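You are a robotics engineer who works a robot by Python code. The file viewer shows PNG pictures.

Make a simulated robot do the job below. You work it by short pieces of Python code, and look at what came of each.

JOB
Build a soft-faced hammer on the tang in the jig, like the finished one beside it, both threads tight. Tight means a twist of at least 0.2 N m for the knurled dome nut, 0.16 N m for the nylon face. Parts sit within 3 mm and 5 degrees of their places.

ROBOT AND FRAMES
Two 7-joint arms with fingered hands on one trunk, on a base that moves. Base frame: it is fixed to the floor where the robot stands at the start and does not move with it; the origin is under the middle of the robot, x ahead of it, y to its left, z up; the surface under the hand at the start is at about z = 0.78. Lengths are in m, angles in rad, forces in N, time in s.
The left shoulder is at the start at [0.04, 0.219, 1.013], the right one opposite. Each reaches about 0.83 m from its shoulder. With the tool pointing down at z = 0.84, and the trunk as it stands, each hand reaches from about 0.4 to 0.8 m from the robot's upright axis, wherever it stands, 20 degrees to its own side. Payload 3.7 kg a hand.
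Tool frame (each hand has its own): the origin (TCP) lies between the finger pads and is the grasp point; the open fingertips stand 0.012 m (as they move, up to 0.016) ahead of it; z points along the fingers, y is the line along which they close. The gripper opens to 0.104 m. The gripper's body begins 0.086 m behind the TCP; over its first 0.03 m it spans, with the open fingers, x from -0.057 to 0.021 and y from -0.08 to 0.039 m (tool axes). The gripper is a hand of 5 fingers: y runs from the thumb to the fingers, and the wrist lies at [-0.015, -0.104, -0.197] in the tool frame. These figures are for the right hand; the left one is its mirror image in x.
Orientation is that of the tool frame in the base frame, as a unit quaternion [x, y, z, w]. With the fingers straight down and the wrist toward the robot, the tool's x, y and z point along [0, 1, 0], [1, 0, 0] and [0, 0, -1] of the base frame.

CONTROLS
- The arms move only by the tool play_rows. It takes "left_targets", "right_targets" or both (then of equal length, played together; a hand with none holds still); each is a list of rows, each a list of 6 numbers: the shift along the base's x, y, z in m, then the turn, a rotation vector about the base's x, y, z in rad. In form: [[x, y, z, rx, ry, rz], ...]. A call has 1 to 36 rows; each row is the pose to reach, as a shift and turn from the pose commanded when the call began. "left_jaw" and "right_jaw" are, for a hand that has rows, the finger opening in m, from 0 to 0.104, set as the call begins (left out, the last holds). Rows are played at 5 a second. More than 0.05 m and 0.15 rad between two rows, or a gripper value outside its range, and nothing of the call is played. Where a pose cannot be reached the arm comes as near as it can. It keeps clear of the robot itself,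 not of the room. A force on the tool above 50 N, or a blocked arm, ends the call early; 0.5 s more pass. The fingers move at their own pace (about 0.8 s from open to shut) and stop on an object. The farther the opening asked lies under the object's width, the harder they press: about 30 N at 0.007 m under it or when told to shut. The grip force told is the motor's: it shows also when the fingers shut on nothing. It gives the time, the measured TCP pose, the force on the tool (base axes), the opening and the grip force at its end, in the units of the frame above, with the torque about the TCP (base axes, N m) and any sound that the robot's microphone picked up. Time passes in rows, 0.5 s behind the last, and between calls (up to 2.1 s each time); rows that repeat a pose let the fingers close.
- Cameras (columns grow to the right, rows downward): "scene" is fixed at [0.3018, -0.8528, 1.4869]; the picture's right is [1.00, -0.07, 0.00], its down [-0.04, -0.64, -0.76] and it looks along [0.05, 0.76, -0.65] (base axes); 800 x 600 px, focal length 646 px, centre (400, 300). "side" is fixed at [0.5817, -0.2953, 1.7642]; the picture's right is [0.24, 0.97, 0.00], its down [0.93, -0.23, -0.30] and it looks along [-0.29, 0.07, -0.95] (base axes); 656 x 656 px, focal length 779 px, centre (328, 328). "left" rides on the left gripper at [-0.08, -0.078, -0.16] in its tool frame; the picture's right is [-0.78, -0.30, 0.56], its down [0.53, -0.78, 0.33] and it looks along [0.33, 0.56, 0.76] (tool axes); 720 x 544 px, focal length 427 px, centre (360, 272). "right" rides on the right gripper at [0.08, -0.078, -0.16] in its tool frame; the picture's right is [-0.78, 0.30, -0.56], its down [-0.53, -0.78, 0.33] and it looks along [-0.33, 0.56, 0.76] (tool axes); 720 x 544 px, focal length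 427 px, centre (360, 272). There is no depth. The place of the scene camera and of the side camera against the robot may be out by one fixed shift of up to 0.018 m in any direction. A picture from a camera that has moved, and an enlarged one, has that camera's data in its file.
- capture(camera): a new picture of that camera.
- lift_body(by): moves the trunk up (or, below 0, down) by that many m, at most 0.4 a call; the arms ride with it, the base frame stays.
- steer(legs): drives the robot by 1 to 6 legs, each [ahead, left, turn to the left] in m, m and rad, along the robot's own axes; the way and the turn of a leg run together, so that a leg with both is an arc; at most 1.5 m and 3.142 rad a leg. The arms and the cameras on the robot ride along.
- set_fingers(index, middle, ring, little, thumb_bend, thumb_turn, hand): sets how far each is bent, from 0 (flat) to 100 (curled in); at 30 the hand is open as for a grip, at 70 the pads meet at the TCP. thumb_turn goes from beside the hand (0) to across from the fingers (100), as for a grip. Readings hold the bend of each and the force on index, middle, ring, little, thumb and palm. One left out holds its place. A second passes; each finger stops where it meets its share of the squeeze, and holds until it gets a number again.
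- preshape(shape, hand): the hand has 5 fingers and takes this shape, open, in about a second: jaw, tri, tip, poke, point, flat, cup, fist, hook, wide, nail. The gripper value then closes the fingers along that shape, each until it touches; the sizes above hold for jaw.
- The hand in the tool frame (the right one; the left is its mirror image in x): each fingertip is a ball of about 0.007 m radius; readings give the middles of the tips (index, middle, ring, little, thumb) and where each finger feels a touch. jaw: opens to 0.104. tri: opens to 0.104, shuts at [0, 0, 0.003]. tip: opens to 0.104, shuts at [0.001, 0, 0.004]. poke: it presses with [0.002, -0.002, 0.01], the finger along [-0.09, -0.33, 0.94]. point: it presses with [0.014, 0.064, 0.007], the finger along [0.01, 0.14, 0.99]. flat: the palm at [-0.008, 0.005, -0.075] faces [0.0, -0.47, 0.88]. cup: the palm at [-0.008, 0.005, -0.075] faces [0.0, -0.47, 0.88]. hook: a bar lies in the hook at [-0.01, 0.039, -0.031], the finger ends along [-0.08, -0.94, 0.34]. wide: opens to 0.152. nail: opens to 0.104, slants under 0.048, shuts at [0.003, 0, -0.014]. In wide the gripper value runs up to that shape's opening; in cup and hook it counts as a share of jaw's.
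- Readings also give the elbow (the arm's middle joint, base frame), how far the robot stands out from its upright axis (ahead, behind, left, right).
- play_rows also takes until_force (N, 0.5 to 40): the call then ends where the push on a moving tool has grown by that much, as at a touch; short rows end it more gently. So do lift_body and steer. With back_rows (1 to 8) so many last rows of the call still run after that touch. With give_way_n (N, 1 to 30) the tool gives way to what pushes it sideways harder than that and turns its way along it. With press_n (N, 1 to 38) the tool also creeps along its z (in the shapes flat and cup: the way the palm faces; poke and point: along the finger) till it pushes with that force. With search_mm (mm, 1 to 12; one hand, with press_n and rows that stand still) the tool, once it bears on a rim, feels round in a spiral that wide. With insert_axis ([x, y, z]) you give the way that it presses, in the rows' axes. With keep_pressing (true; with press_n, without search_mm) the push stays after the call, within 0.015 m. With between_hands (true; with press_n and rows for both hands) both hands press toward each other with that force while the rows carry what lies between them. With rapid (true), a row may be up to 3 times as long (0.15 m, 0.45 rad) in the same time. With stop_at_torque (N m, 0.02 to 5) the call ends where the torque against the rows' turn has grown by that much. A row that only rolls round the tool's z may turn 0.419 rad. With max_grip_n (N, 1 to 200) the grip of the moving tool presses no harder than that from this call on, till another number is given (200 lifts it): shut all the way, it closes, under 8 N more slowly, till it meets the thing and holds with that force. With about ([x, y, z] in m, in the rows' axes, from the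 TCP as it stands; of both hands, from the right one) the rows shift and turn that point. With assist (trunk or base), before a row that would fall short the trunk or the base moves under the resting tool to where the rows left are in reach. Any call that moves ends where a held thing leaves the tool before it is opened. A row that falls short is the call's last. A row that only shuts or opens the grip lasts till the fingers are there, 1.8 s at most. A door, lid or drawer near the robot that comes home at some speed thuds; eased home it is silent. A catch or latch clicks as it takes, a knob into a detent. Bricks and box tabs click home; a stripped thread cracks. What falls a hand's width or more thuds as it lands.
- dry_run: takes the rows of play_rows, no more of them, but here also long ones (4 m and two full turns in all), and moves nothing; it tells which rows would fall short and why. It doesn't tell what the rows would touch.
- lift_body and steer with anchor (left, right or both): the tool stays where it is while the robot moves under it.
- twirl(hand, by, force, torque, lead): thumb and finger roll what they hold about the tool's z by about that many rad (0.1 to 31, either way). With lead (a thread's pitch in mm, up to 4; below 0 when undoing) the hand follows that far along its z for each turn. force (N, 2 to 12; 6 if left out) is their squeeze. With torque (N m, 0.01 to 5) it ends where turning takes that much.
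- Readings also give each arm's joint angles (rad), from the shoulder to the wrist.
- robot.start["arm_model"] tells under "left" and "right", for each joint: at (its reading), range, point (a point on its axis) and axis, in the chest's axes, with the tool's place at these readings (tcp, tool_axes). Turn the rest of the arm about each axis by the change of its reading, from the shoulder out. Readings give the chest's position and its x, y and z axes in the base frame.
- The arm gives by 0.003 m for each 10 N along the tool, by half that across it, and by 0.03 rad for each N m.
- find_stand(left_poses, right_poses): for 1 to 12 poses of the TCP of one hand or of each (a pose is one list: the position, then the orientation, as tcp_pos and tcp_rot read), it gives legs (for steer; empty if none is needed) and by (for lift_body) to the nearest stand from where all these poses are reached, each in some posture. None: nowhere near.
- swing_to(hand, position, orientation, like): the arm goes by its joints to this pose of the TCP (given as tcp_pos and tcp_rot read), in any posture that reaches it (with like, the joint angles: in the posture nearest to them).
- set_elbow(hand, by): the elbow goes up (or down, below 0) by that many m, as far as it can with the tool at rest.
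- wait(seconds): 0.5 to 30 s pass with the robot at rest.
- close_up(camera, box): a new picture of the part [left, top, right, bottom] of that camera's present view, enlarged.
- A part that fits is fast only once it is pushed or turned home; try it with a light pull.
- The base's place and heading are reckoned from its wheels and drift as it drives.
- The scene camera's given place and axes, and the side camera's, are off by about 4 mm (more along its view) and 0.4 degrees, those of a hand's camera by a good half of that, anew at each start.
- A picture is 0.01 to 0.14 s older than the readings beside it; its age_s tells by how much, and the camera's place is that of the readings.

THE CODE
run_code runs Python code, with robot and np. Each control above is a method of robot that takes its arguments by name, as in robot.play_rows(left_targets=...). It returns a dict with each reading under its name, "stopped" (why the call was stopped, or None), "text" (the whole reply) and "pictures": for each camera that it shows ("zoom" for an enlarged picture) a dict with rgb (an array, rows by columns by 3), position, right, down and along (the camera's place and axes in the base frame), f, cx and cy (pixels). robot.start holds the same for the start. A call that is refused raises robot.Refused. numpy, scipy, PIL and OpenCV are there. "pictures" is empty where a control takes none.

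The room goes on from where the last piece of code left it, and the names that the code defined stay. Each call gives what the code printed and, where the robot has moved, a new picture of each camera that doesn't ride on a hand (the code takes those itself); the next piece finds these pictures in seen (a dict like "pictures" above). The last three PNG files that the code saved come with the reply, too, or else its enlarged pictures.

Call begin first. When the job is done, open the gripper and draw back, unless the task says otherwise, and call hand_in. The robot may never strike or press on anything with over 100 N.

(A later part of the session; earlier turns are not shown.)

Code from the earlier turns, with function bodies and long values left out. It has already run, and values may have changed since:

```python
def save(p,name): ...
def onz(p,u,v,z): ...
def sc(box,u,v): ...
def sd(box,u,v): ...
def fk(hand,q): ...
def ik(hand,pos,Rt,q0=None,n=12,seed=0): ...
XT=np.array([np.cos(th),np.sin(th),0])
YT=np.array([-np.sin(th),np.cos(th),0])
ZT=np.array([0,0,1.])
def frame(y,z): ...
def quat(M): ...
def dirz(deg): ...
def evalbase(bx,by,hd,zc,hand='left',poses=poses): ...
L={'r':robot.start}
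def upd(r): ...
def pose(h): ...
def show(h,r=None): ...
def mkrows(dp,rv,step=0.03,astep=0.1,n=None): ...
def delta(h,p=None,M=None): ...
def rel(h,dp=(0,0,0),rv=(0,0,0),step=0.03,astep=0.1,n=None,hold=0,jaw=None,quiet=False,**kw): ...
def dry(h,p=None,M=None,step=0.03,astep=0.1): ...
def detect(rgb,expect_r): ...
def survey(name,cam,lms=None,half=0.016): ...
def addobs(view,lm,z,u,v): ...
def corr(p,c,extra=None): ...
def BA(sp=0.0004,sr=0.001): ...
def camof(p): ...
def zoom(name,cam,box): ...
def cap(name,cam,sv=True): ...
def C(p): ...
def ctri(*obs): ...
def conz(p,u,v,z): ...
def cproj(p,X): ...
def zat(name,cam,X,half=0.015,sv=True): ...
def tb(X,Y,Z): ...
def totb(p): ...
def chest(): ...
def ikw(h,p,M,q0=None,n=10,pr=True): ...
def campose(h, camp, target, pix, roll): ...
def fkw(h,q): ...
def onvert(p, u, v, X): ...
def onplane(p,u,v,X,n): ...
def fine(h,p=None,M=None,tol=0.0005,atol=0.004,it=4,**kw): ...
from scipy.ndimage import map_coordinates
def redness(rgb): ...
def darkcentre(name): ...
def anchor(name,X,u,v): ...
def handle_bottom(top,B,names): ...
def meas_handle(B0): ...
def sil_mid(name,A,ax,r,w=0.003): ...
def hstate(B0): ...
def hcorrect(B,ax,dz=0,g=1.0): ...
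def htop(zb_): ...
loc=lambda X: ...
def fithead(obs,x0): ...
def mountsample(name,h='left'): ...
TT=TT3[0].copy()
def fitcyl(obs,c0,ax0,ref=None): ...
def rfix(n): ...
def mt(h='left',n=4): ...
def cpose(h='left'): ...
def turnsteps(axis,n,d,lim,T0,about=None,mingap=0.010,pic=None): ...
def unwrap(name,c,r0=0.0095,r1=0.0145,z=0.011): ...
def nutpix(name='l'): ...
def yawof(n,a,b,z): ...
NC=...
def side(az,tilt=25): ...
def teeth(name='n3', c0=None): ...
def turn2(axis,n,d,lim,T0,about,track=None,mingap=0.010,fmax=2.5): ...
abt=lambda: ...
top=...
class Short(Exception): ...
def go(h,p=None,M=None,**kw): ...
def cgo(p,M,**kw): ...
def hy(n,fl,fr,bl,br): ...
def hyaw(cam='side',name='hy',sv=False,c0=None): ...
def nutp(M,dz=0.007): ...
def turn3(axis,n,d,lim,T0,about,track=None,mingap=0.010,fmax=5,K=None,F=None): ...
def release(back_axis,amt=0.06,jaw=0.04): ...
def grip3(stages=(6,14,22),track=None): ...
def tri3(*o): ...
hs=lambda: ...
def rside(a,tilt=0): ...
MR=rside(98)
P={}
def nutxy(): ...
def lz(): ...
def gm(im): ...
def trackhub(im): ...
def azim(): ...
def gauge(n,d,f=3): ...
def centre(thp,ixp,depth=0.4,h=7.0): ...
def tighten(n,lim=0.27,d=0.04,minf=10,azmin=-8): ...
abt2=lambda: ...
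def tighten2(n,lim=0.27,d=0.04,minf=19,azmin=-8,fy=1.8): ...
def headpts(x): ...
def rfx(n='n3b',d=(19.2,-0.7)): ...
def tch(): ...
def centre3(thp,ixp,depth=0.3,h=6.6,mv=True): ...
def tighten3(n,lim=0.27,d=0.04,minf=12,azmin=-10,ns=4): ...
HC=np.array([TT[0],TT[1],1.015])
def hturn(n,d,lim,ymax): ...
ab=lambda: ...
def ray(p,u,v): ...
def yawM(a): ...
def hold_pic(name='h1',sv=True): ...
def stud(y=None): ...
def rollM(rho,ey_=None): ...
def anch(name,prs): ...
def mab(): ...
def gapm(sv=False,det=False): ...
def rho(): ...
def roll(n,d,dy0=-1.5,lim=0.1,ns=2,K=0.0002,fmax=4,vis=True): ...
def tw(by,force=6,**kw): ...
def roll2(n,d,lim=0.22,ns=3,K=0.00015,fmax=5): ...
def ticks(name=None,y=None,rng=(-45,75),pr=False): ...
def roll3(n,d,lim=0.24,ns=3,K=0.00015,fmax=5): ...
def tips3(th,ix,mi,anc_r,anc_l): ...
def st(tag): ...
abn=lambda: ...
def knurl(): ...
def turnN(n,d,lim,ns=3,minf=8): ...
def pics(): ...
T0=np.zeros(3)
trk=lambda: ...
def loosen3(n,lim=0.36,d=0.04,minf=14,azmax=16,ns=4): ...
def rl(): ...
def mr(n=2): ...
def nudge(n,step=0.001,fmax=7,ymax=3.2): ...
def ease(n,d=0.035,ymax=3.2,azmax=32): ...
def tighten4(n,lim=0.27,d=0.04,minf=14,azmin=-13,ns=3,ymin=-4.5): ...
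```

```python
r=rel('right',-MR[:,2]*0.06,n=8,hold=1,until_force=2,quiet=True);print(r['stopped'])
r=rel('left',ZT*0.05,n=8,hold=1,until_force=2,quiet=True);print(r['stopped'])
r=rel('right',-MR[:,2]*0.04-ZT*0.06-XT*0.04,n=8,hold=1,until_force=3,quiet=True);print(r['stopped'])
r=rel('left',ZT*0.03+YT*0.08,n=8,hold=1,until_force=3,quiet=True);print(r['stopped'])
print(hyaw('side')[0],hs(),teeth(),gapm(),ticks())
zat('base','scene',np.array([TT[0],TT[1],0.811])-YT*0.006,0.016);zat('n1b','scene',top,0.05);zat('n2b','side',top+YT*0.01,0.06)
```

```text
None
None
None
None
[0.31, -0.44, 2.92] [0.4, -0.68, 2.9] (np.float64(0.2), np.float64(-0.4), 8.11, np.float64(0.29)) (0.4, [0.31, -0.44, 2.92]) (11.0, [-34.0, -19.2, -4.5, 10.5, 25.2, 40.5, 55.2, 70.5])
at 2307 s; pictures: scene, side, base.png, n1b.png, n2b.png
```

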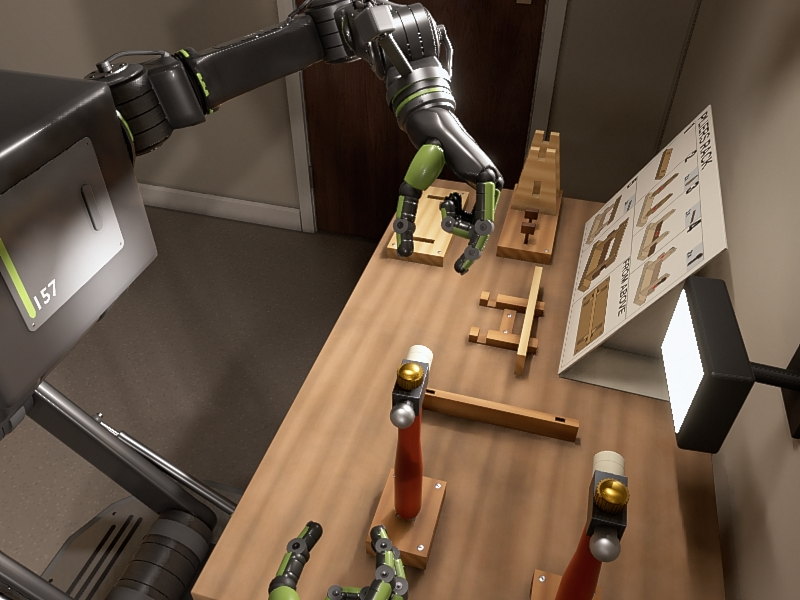

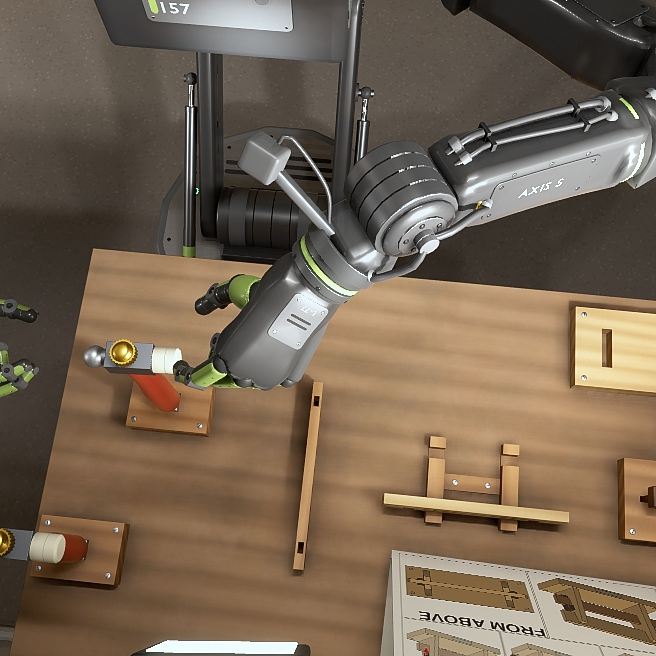

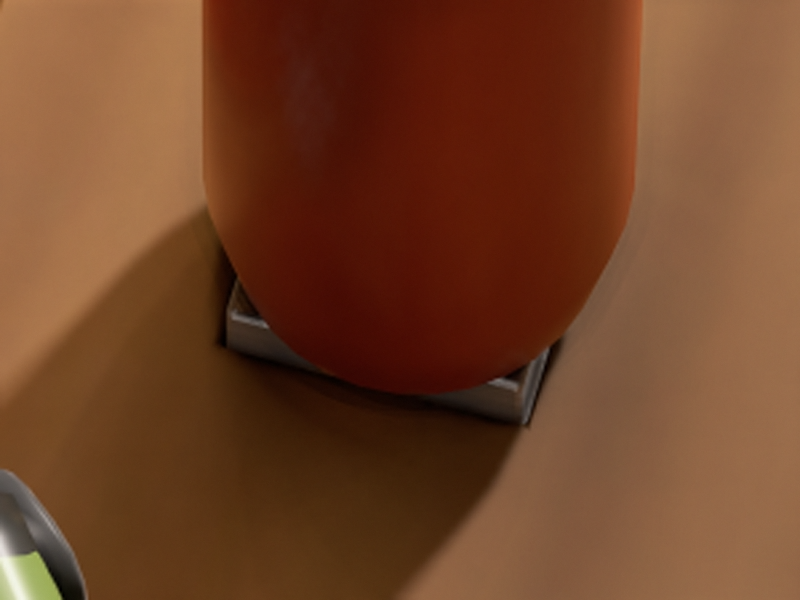

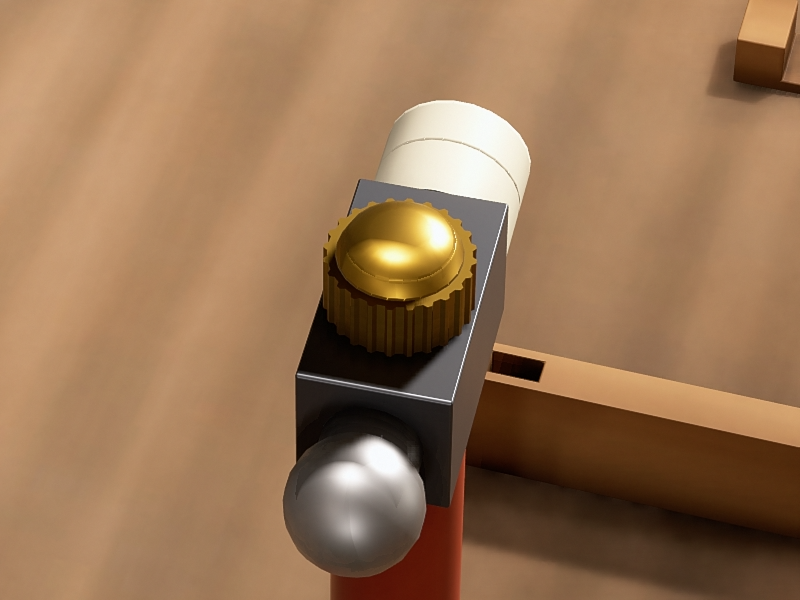

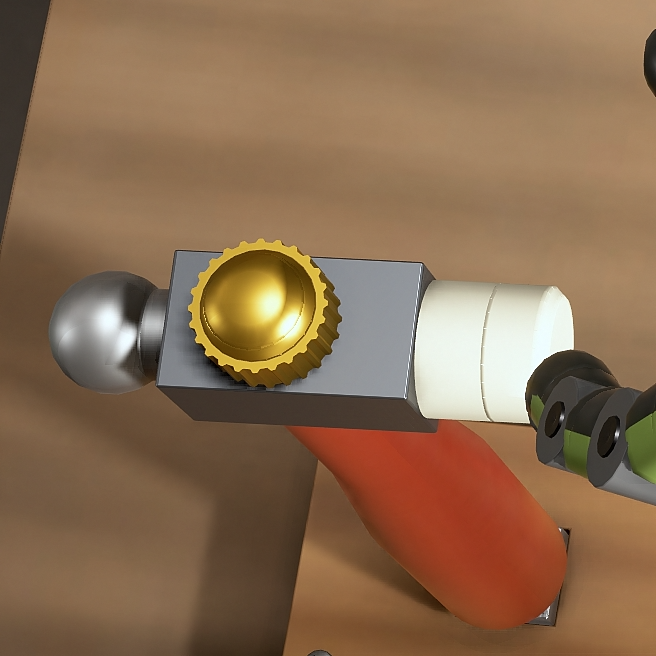

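```python
r=rel('left',ZT*0.02+YT*0.06-XT*0.03,n=6,hold=1,until_force=3,quiet=True);print(r['stopped'])
def widths(cam,ax,zs,name):
    out=[]
    for z_ in zs:
        X=np.array([ax[0],ax[1],z_]);zz=zat(name,cam,X,0.03,sv=False)
        if zz is None: out.append(None);continue
        p=C(name);im=np.asarray(zz['rgb']).astype(float);v=X-p['position'];n=np.cross(v,ZT);n/=np.linalg.norm(n)
        s=np.arange(-0.026,0.026,0.0001);uv=np.array([cproj(name,X+n*t) for t in s])
        c=np.array([map_coordinates(im[...,k],[uv[:,1]-.5,uv[:,0]-.5],order=1) for k in range(3)])
        m=(c[1]<0.5*c[0])&(c[0]>25);i=np.where(m)[0]
        out.append((round((s[i[-1]]-s[i[0]])*1000,1),round((s[i[-1]]+s[i[0]])*500,1)) if len(i) else None)
    return out,np.round(totb(n),2)
zs=[0.83,0.85,0.87,0.89,0.91,0.93]
for cam in ('scene','side','left'):
    try: print(cam,widths(cam,NC,zs,'z1'))
    except Exception as e: print(cam,e)
zoom('s0','scene',[330,320,730,600]);save(P['s0'],'s0.png')
zoom('s1','side',[0,310,290,600]);save(P['s1'],'s1.png')
cap('rc','right')
```

```text
None
scene ([(np.float64(29.9), np.float64(0.1)), (np.float64(30.7), np.float64(0.0)), (np.float64(30.6), np.float64(0.2)), (np.float64(29.0), np.float64(0.9)), (np.float64(26.2), np.float64(0.9)), (np.float64(23.1), np.float64(0.8))], array([0.97, 0.26, 0.  ]))
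side ([(np.float64(29.5), np.float64(-1.8)), (np.float64(29.5), np.float64(-0.5)), (np.float64(30.3), np.float64(-0.7)), (np.float64(28.8), np.float64(-0.0)), (np.float64(26.9), np.float64(-0.1)), (np.float64(17.1), np.float64(-3.9))], array([-0.77,  0.63,  0.  ]))
left ([(np.float64(29.4), np.float64(0.1)), (np.float64(30.3), np.float64(0.4)), (np.float64(30.5), np.float64(0.5)), (np.float64(30.5), np.float64(0.4)), (np.float64(27.4), np.float64(-0.0)), (np.float64(24.4), np.float64(0.1))], array([-0.9 , -0.44,  0.  ]))
at 2310 s; pictures: scene, side, s0.png, s1.png, rc.png
```

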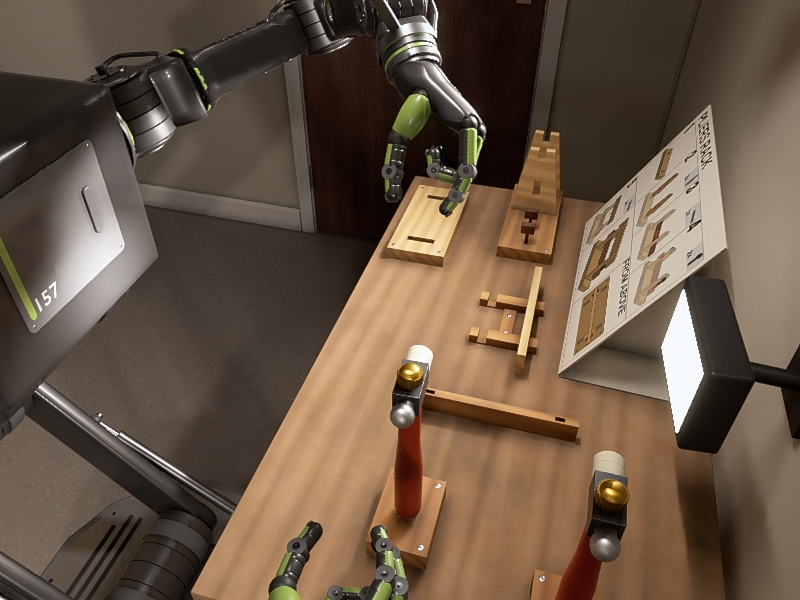

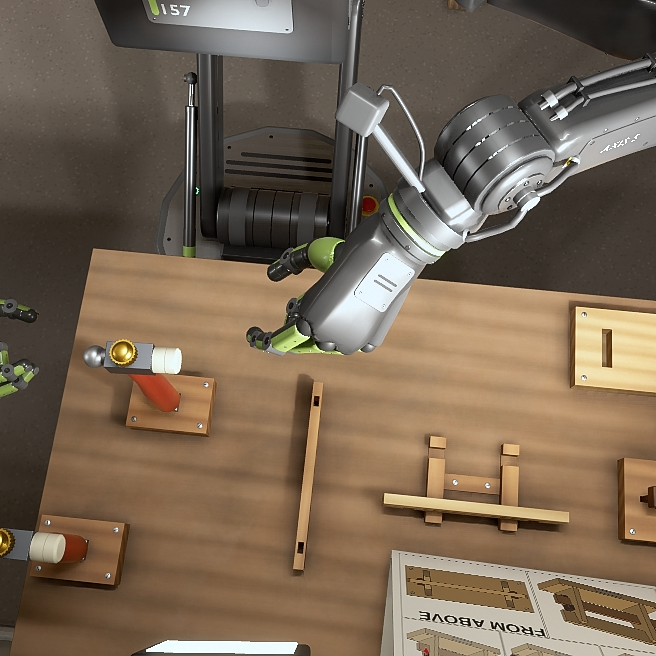

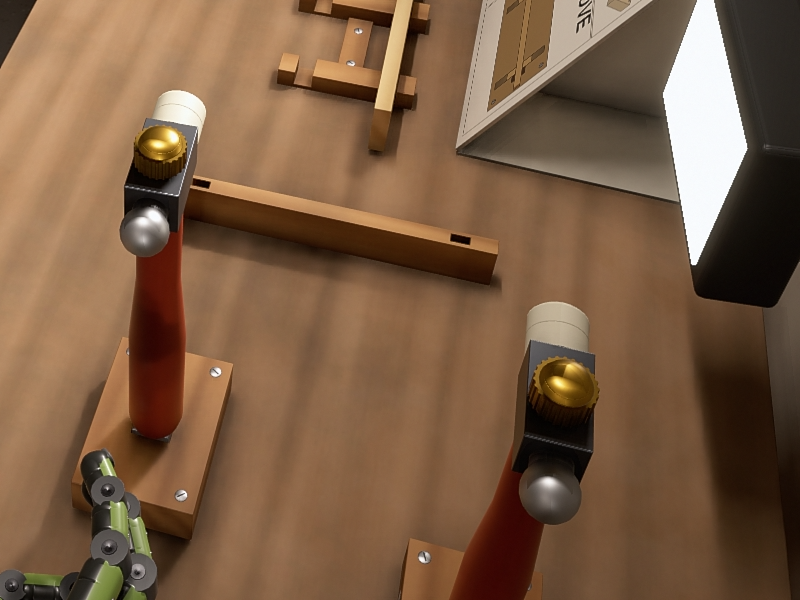

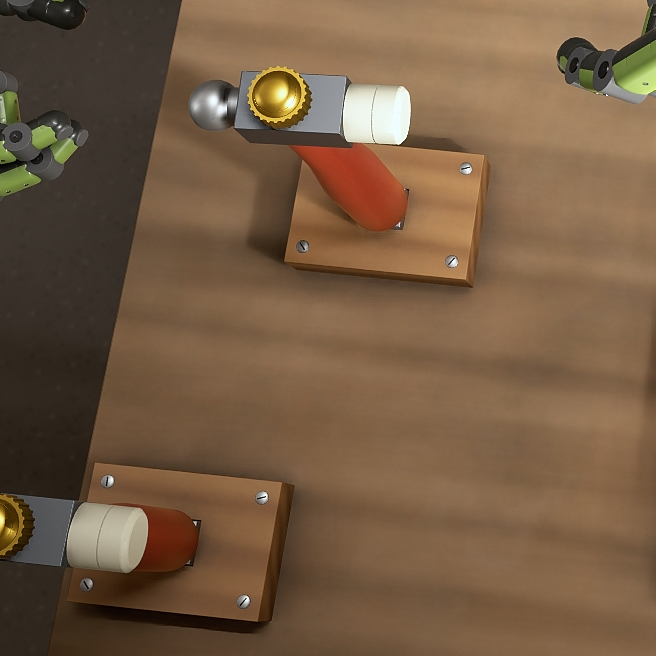

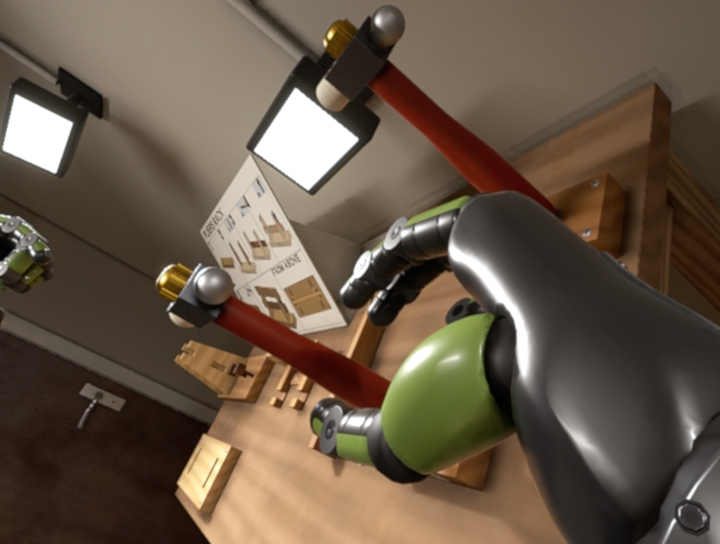

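```python
zat('z1','right',HC,0.04)
zoom('z2','right',[300,0,430,110]);save(P['z2'],'z2.png')
r=rel('right',-MR[:,2]*0.03-XT*0.02,n=5,hold=3,jaw=0.09,until_force=3,quiet=True);print(r['stopped'])
r=rel('left',ZT*0.005,n=2,hold=5,jaw=0.09,quiet=True);print(r['stopped'])
r=upd(robot.wait(seconds=3))
print(r['left_finger forces'],r['right_finger forces'],r['left_finger_gap'],r['right_finger_gap'])
for h in ('left','right'): print(h,np.round(totb(pose(h)[0]-NC)*1000))
print(hyaw('side')[0],hs(),teeth(),gapm()[0],ticks())
zat('n2b','side',top+YT*0.005,0.06)
```

```text
None
None
[0.0, 0.0, 0.0, 0.0, 0.0, 0.0] [0.1, 0.0, 0.0, 0.0, 0.1, 0.0] 0.091 0.0902
left [-29. 144. 113.]
right [ -36. -158.  -74.]
[0.31, -0.44, 2.92] [0.4, -0.68, 2.9] (np.float64(0.2), np.float64(-0.4), 8.11, np.float64(0.29)) 0.35 (10.9, [-34.0, -19.2, -4.5, 10.5, 25.2, 40.5, 55.2, 70.5])
at 2317 s; pictures: scene, side, z1.png, z2.png, n2b.png
```

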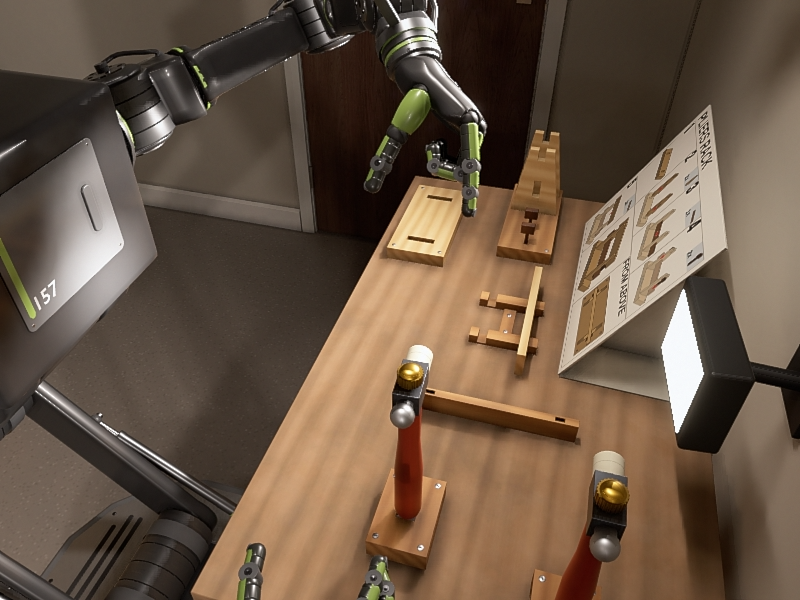

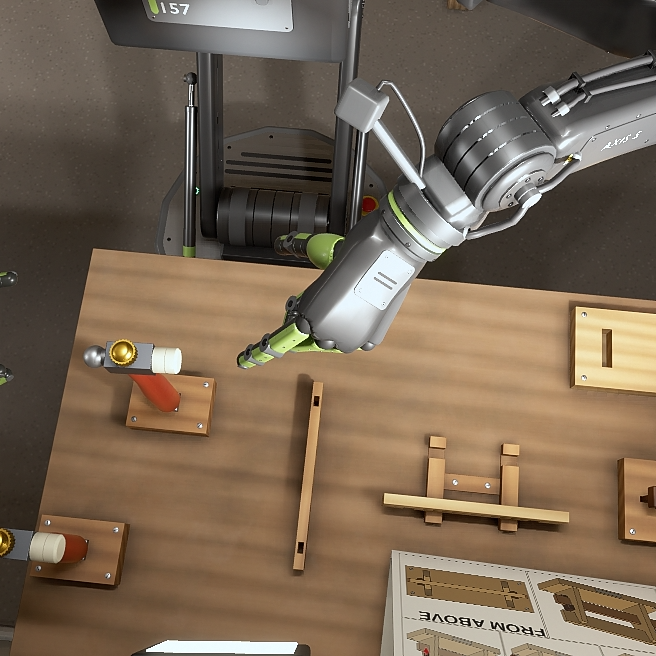

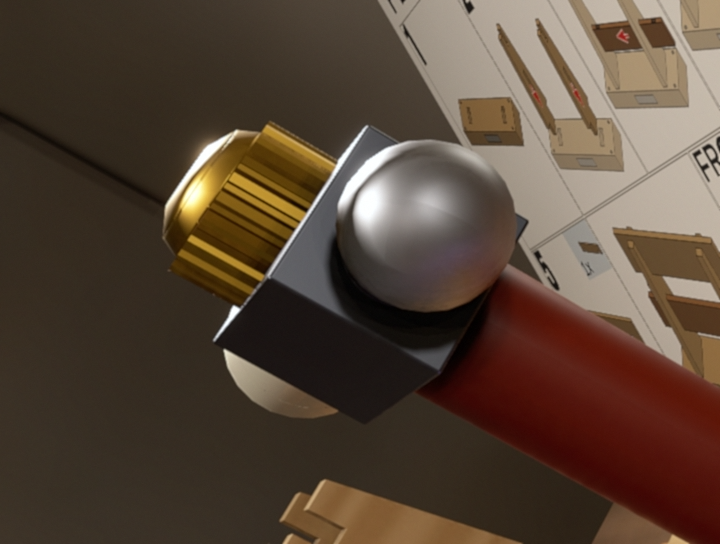

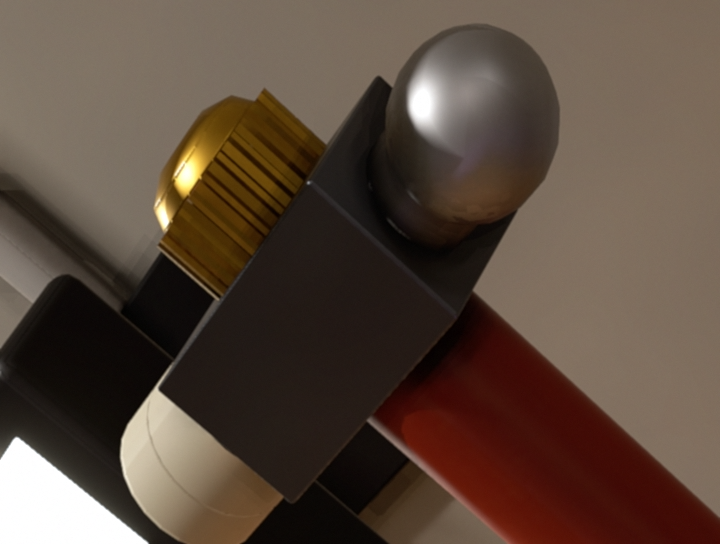

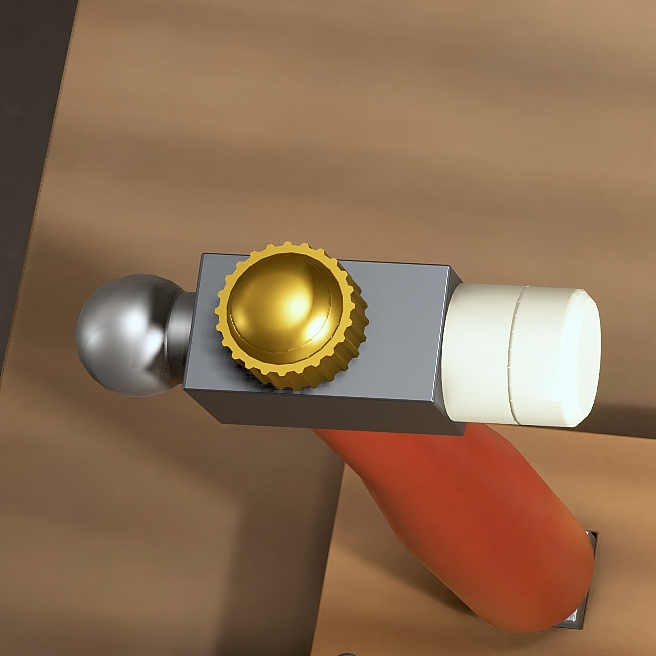

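Request:
hand_in()

```text
Handed in.
```

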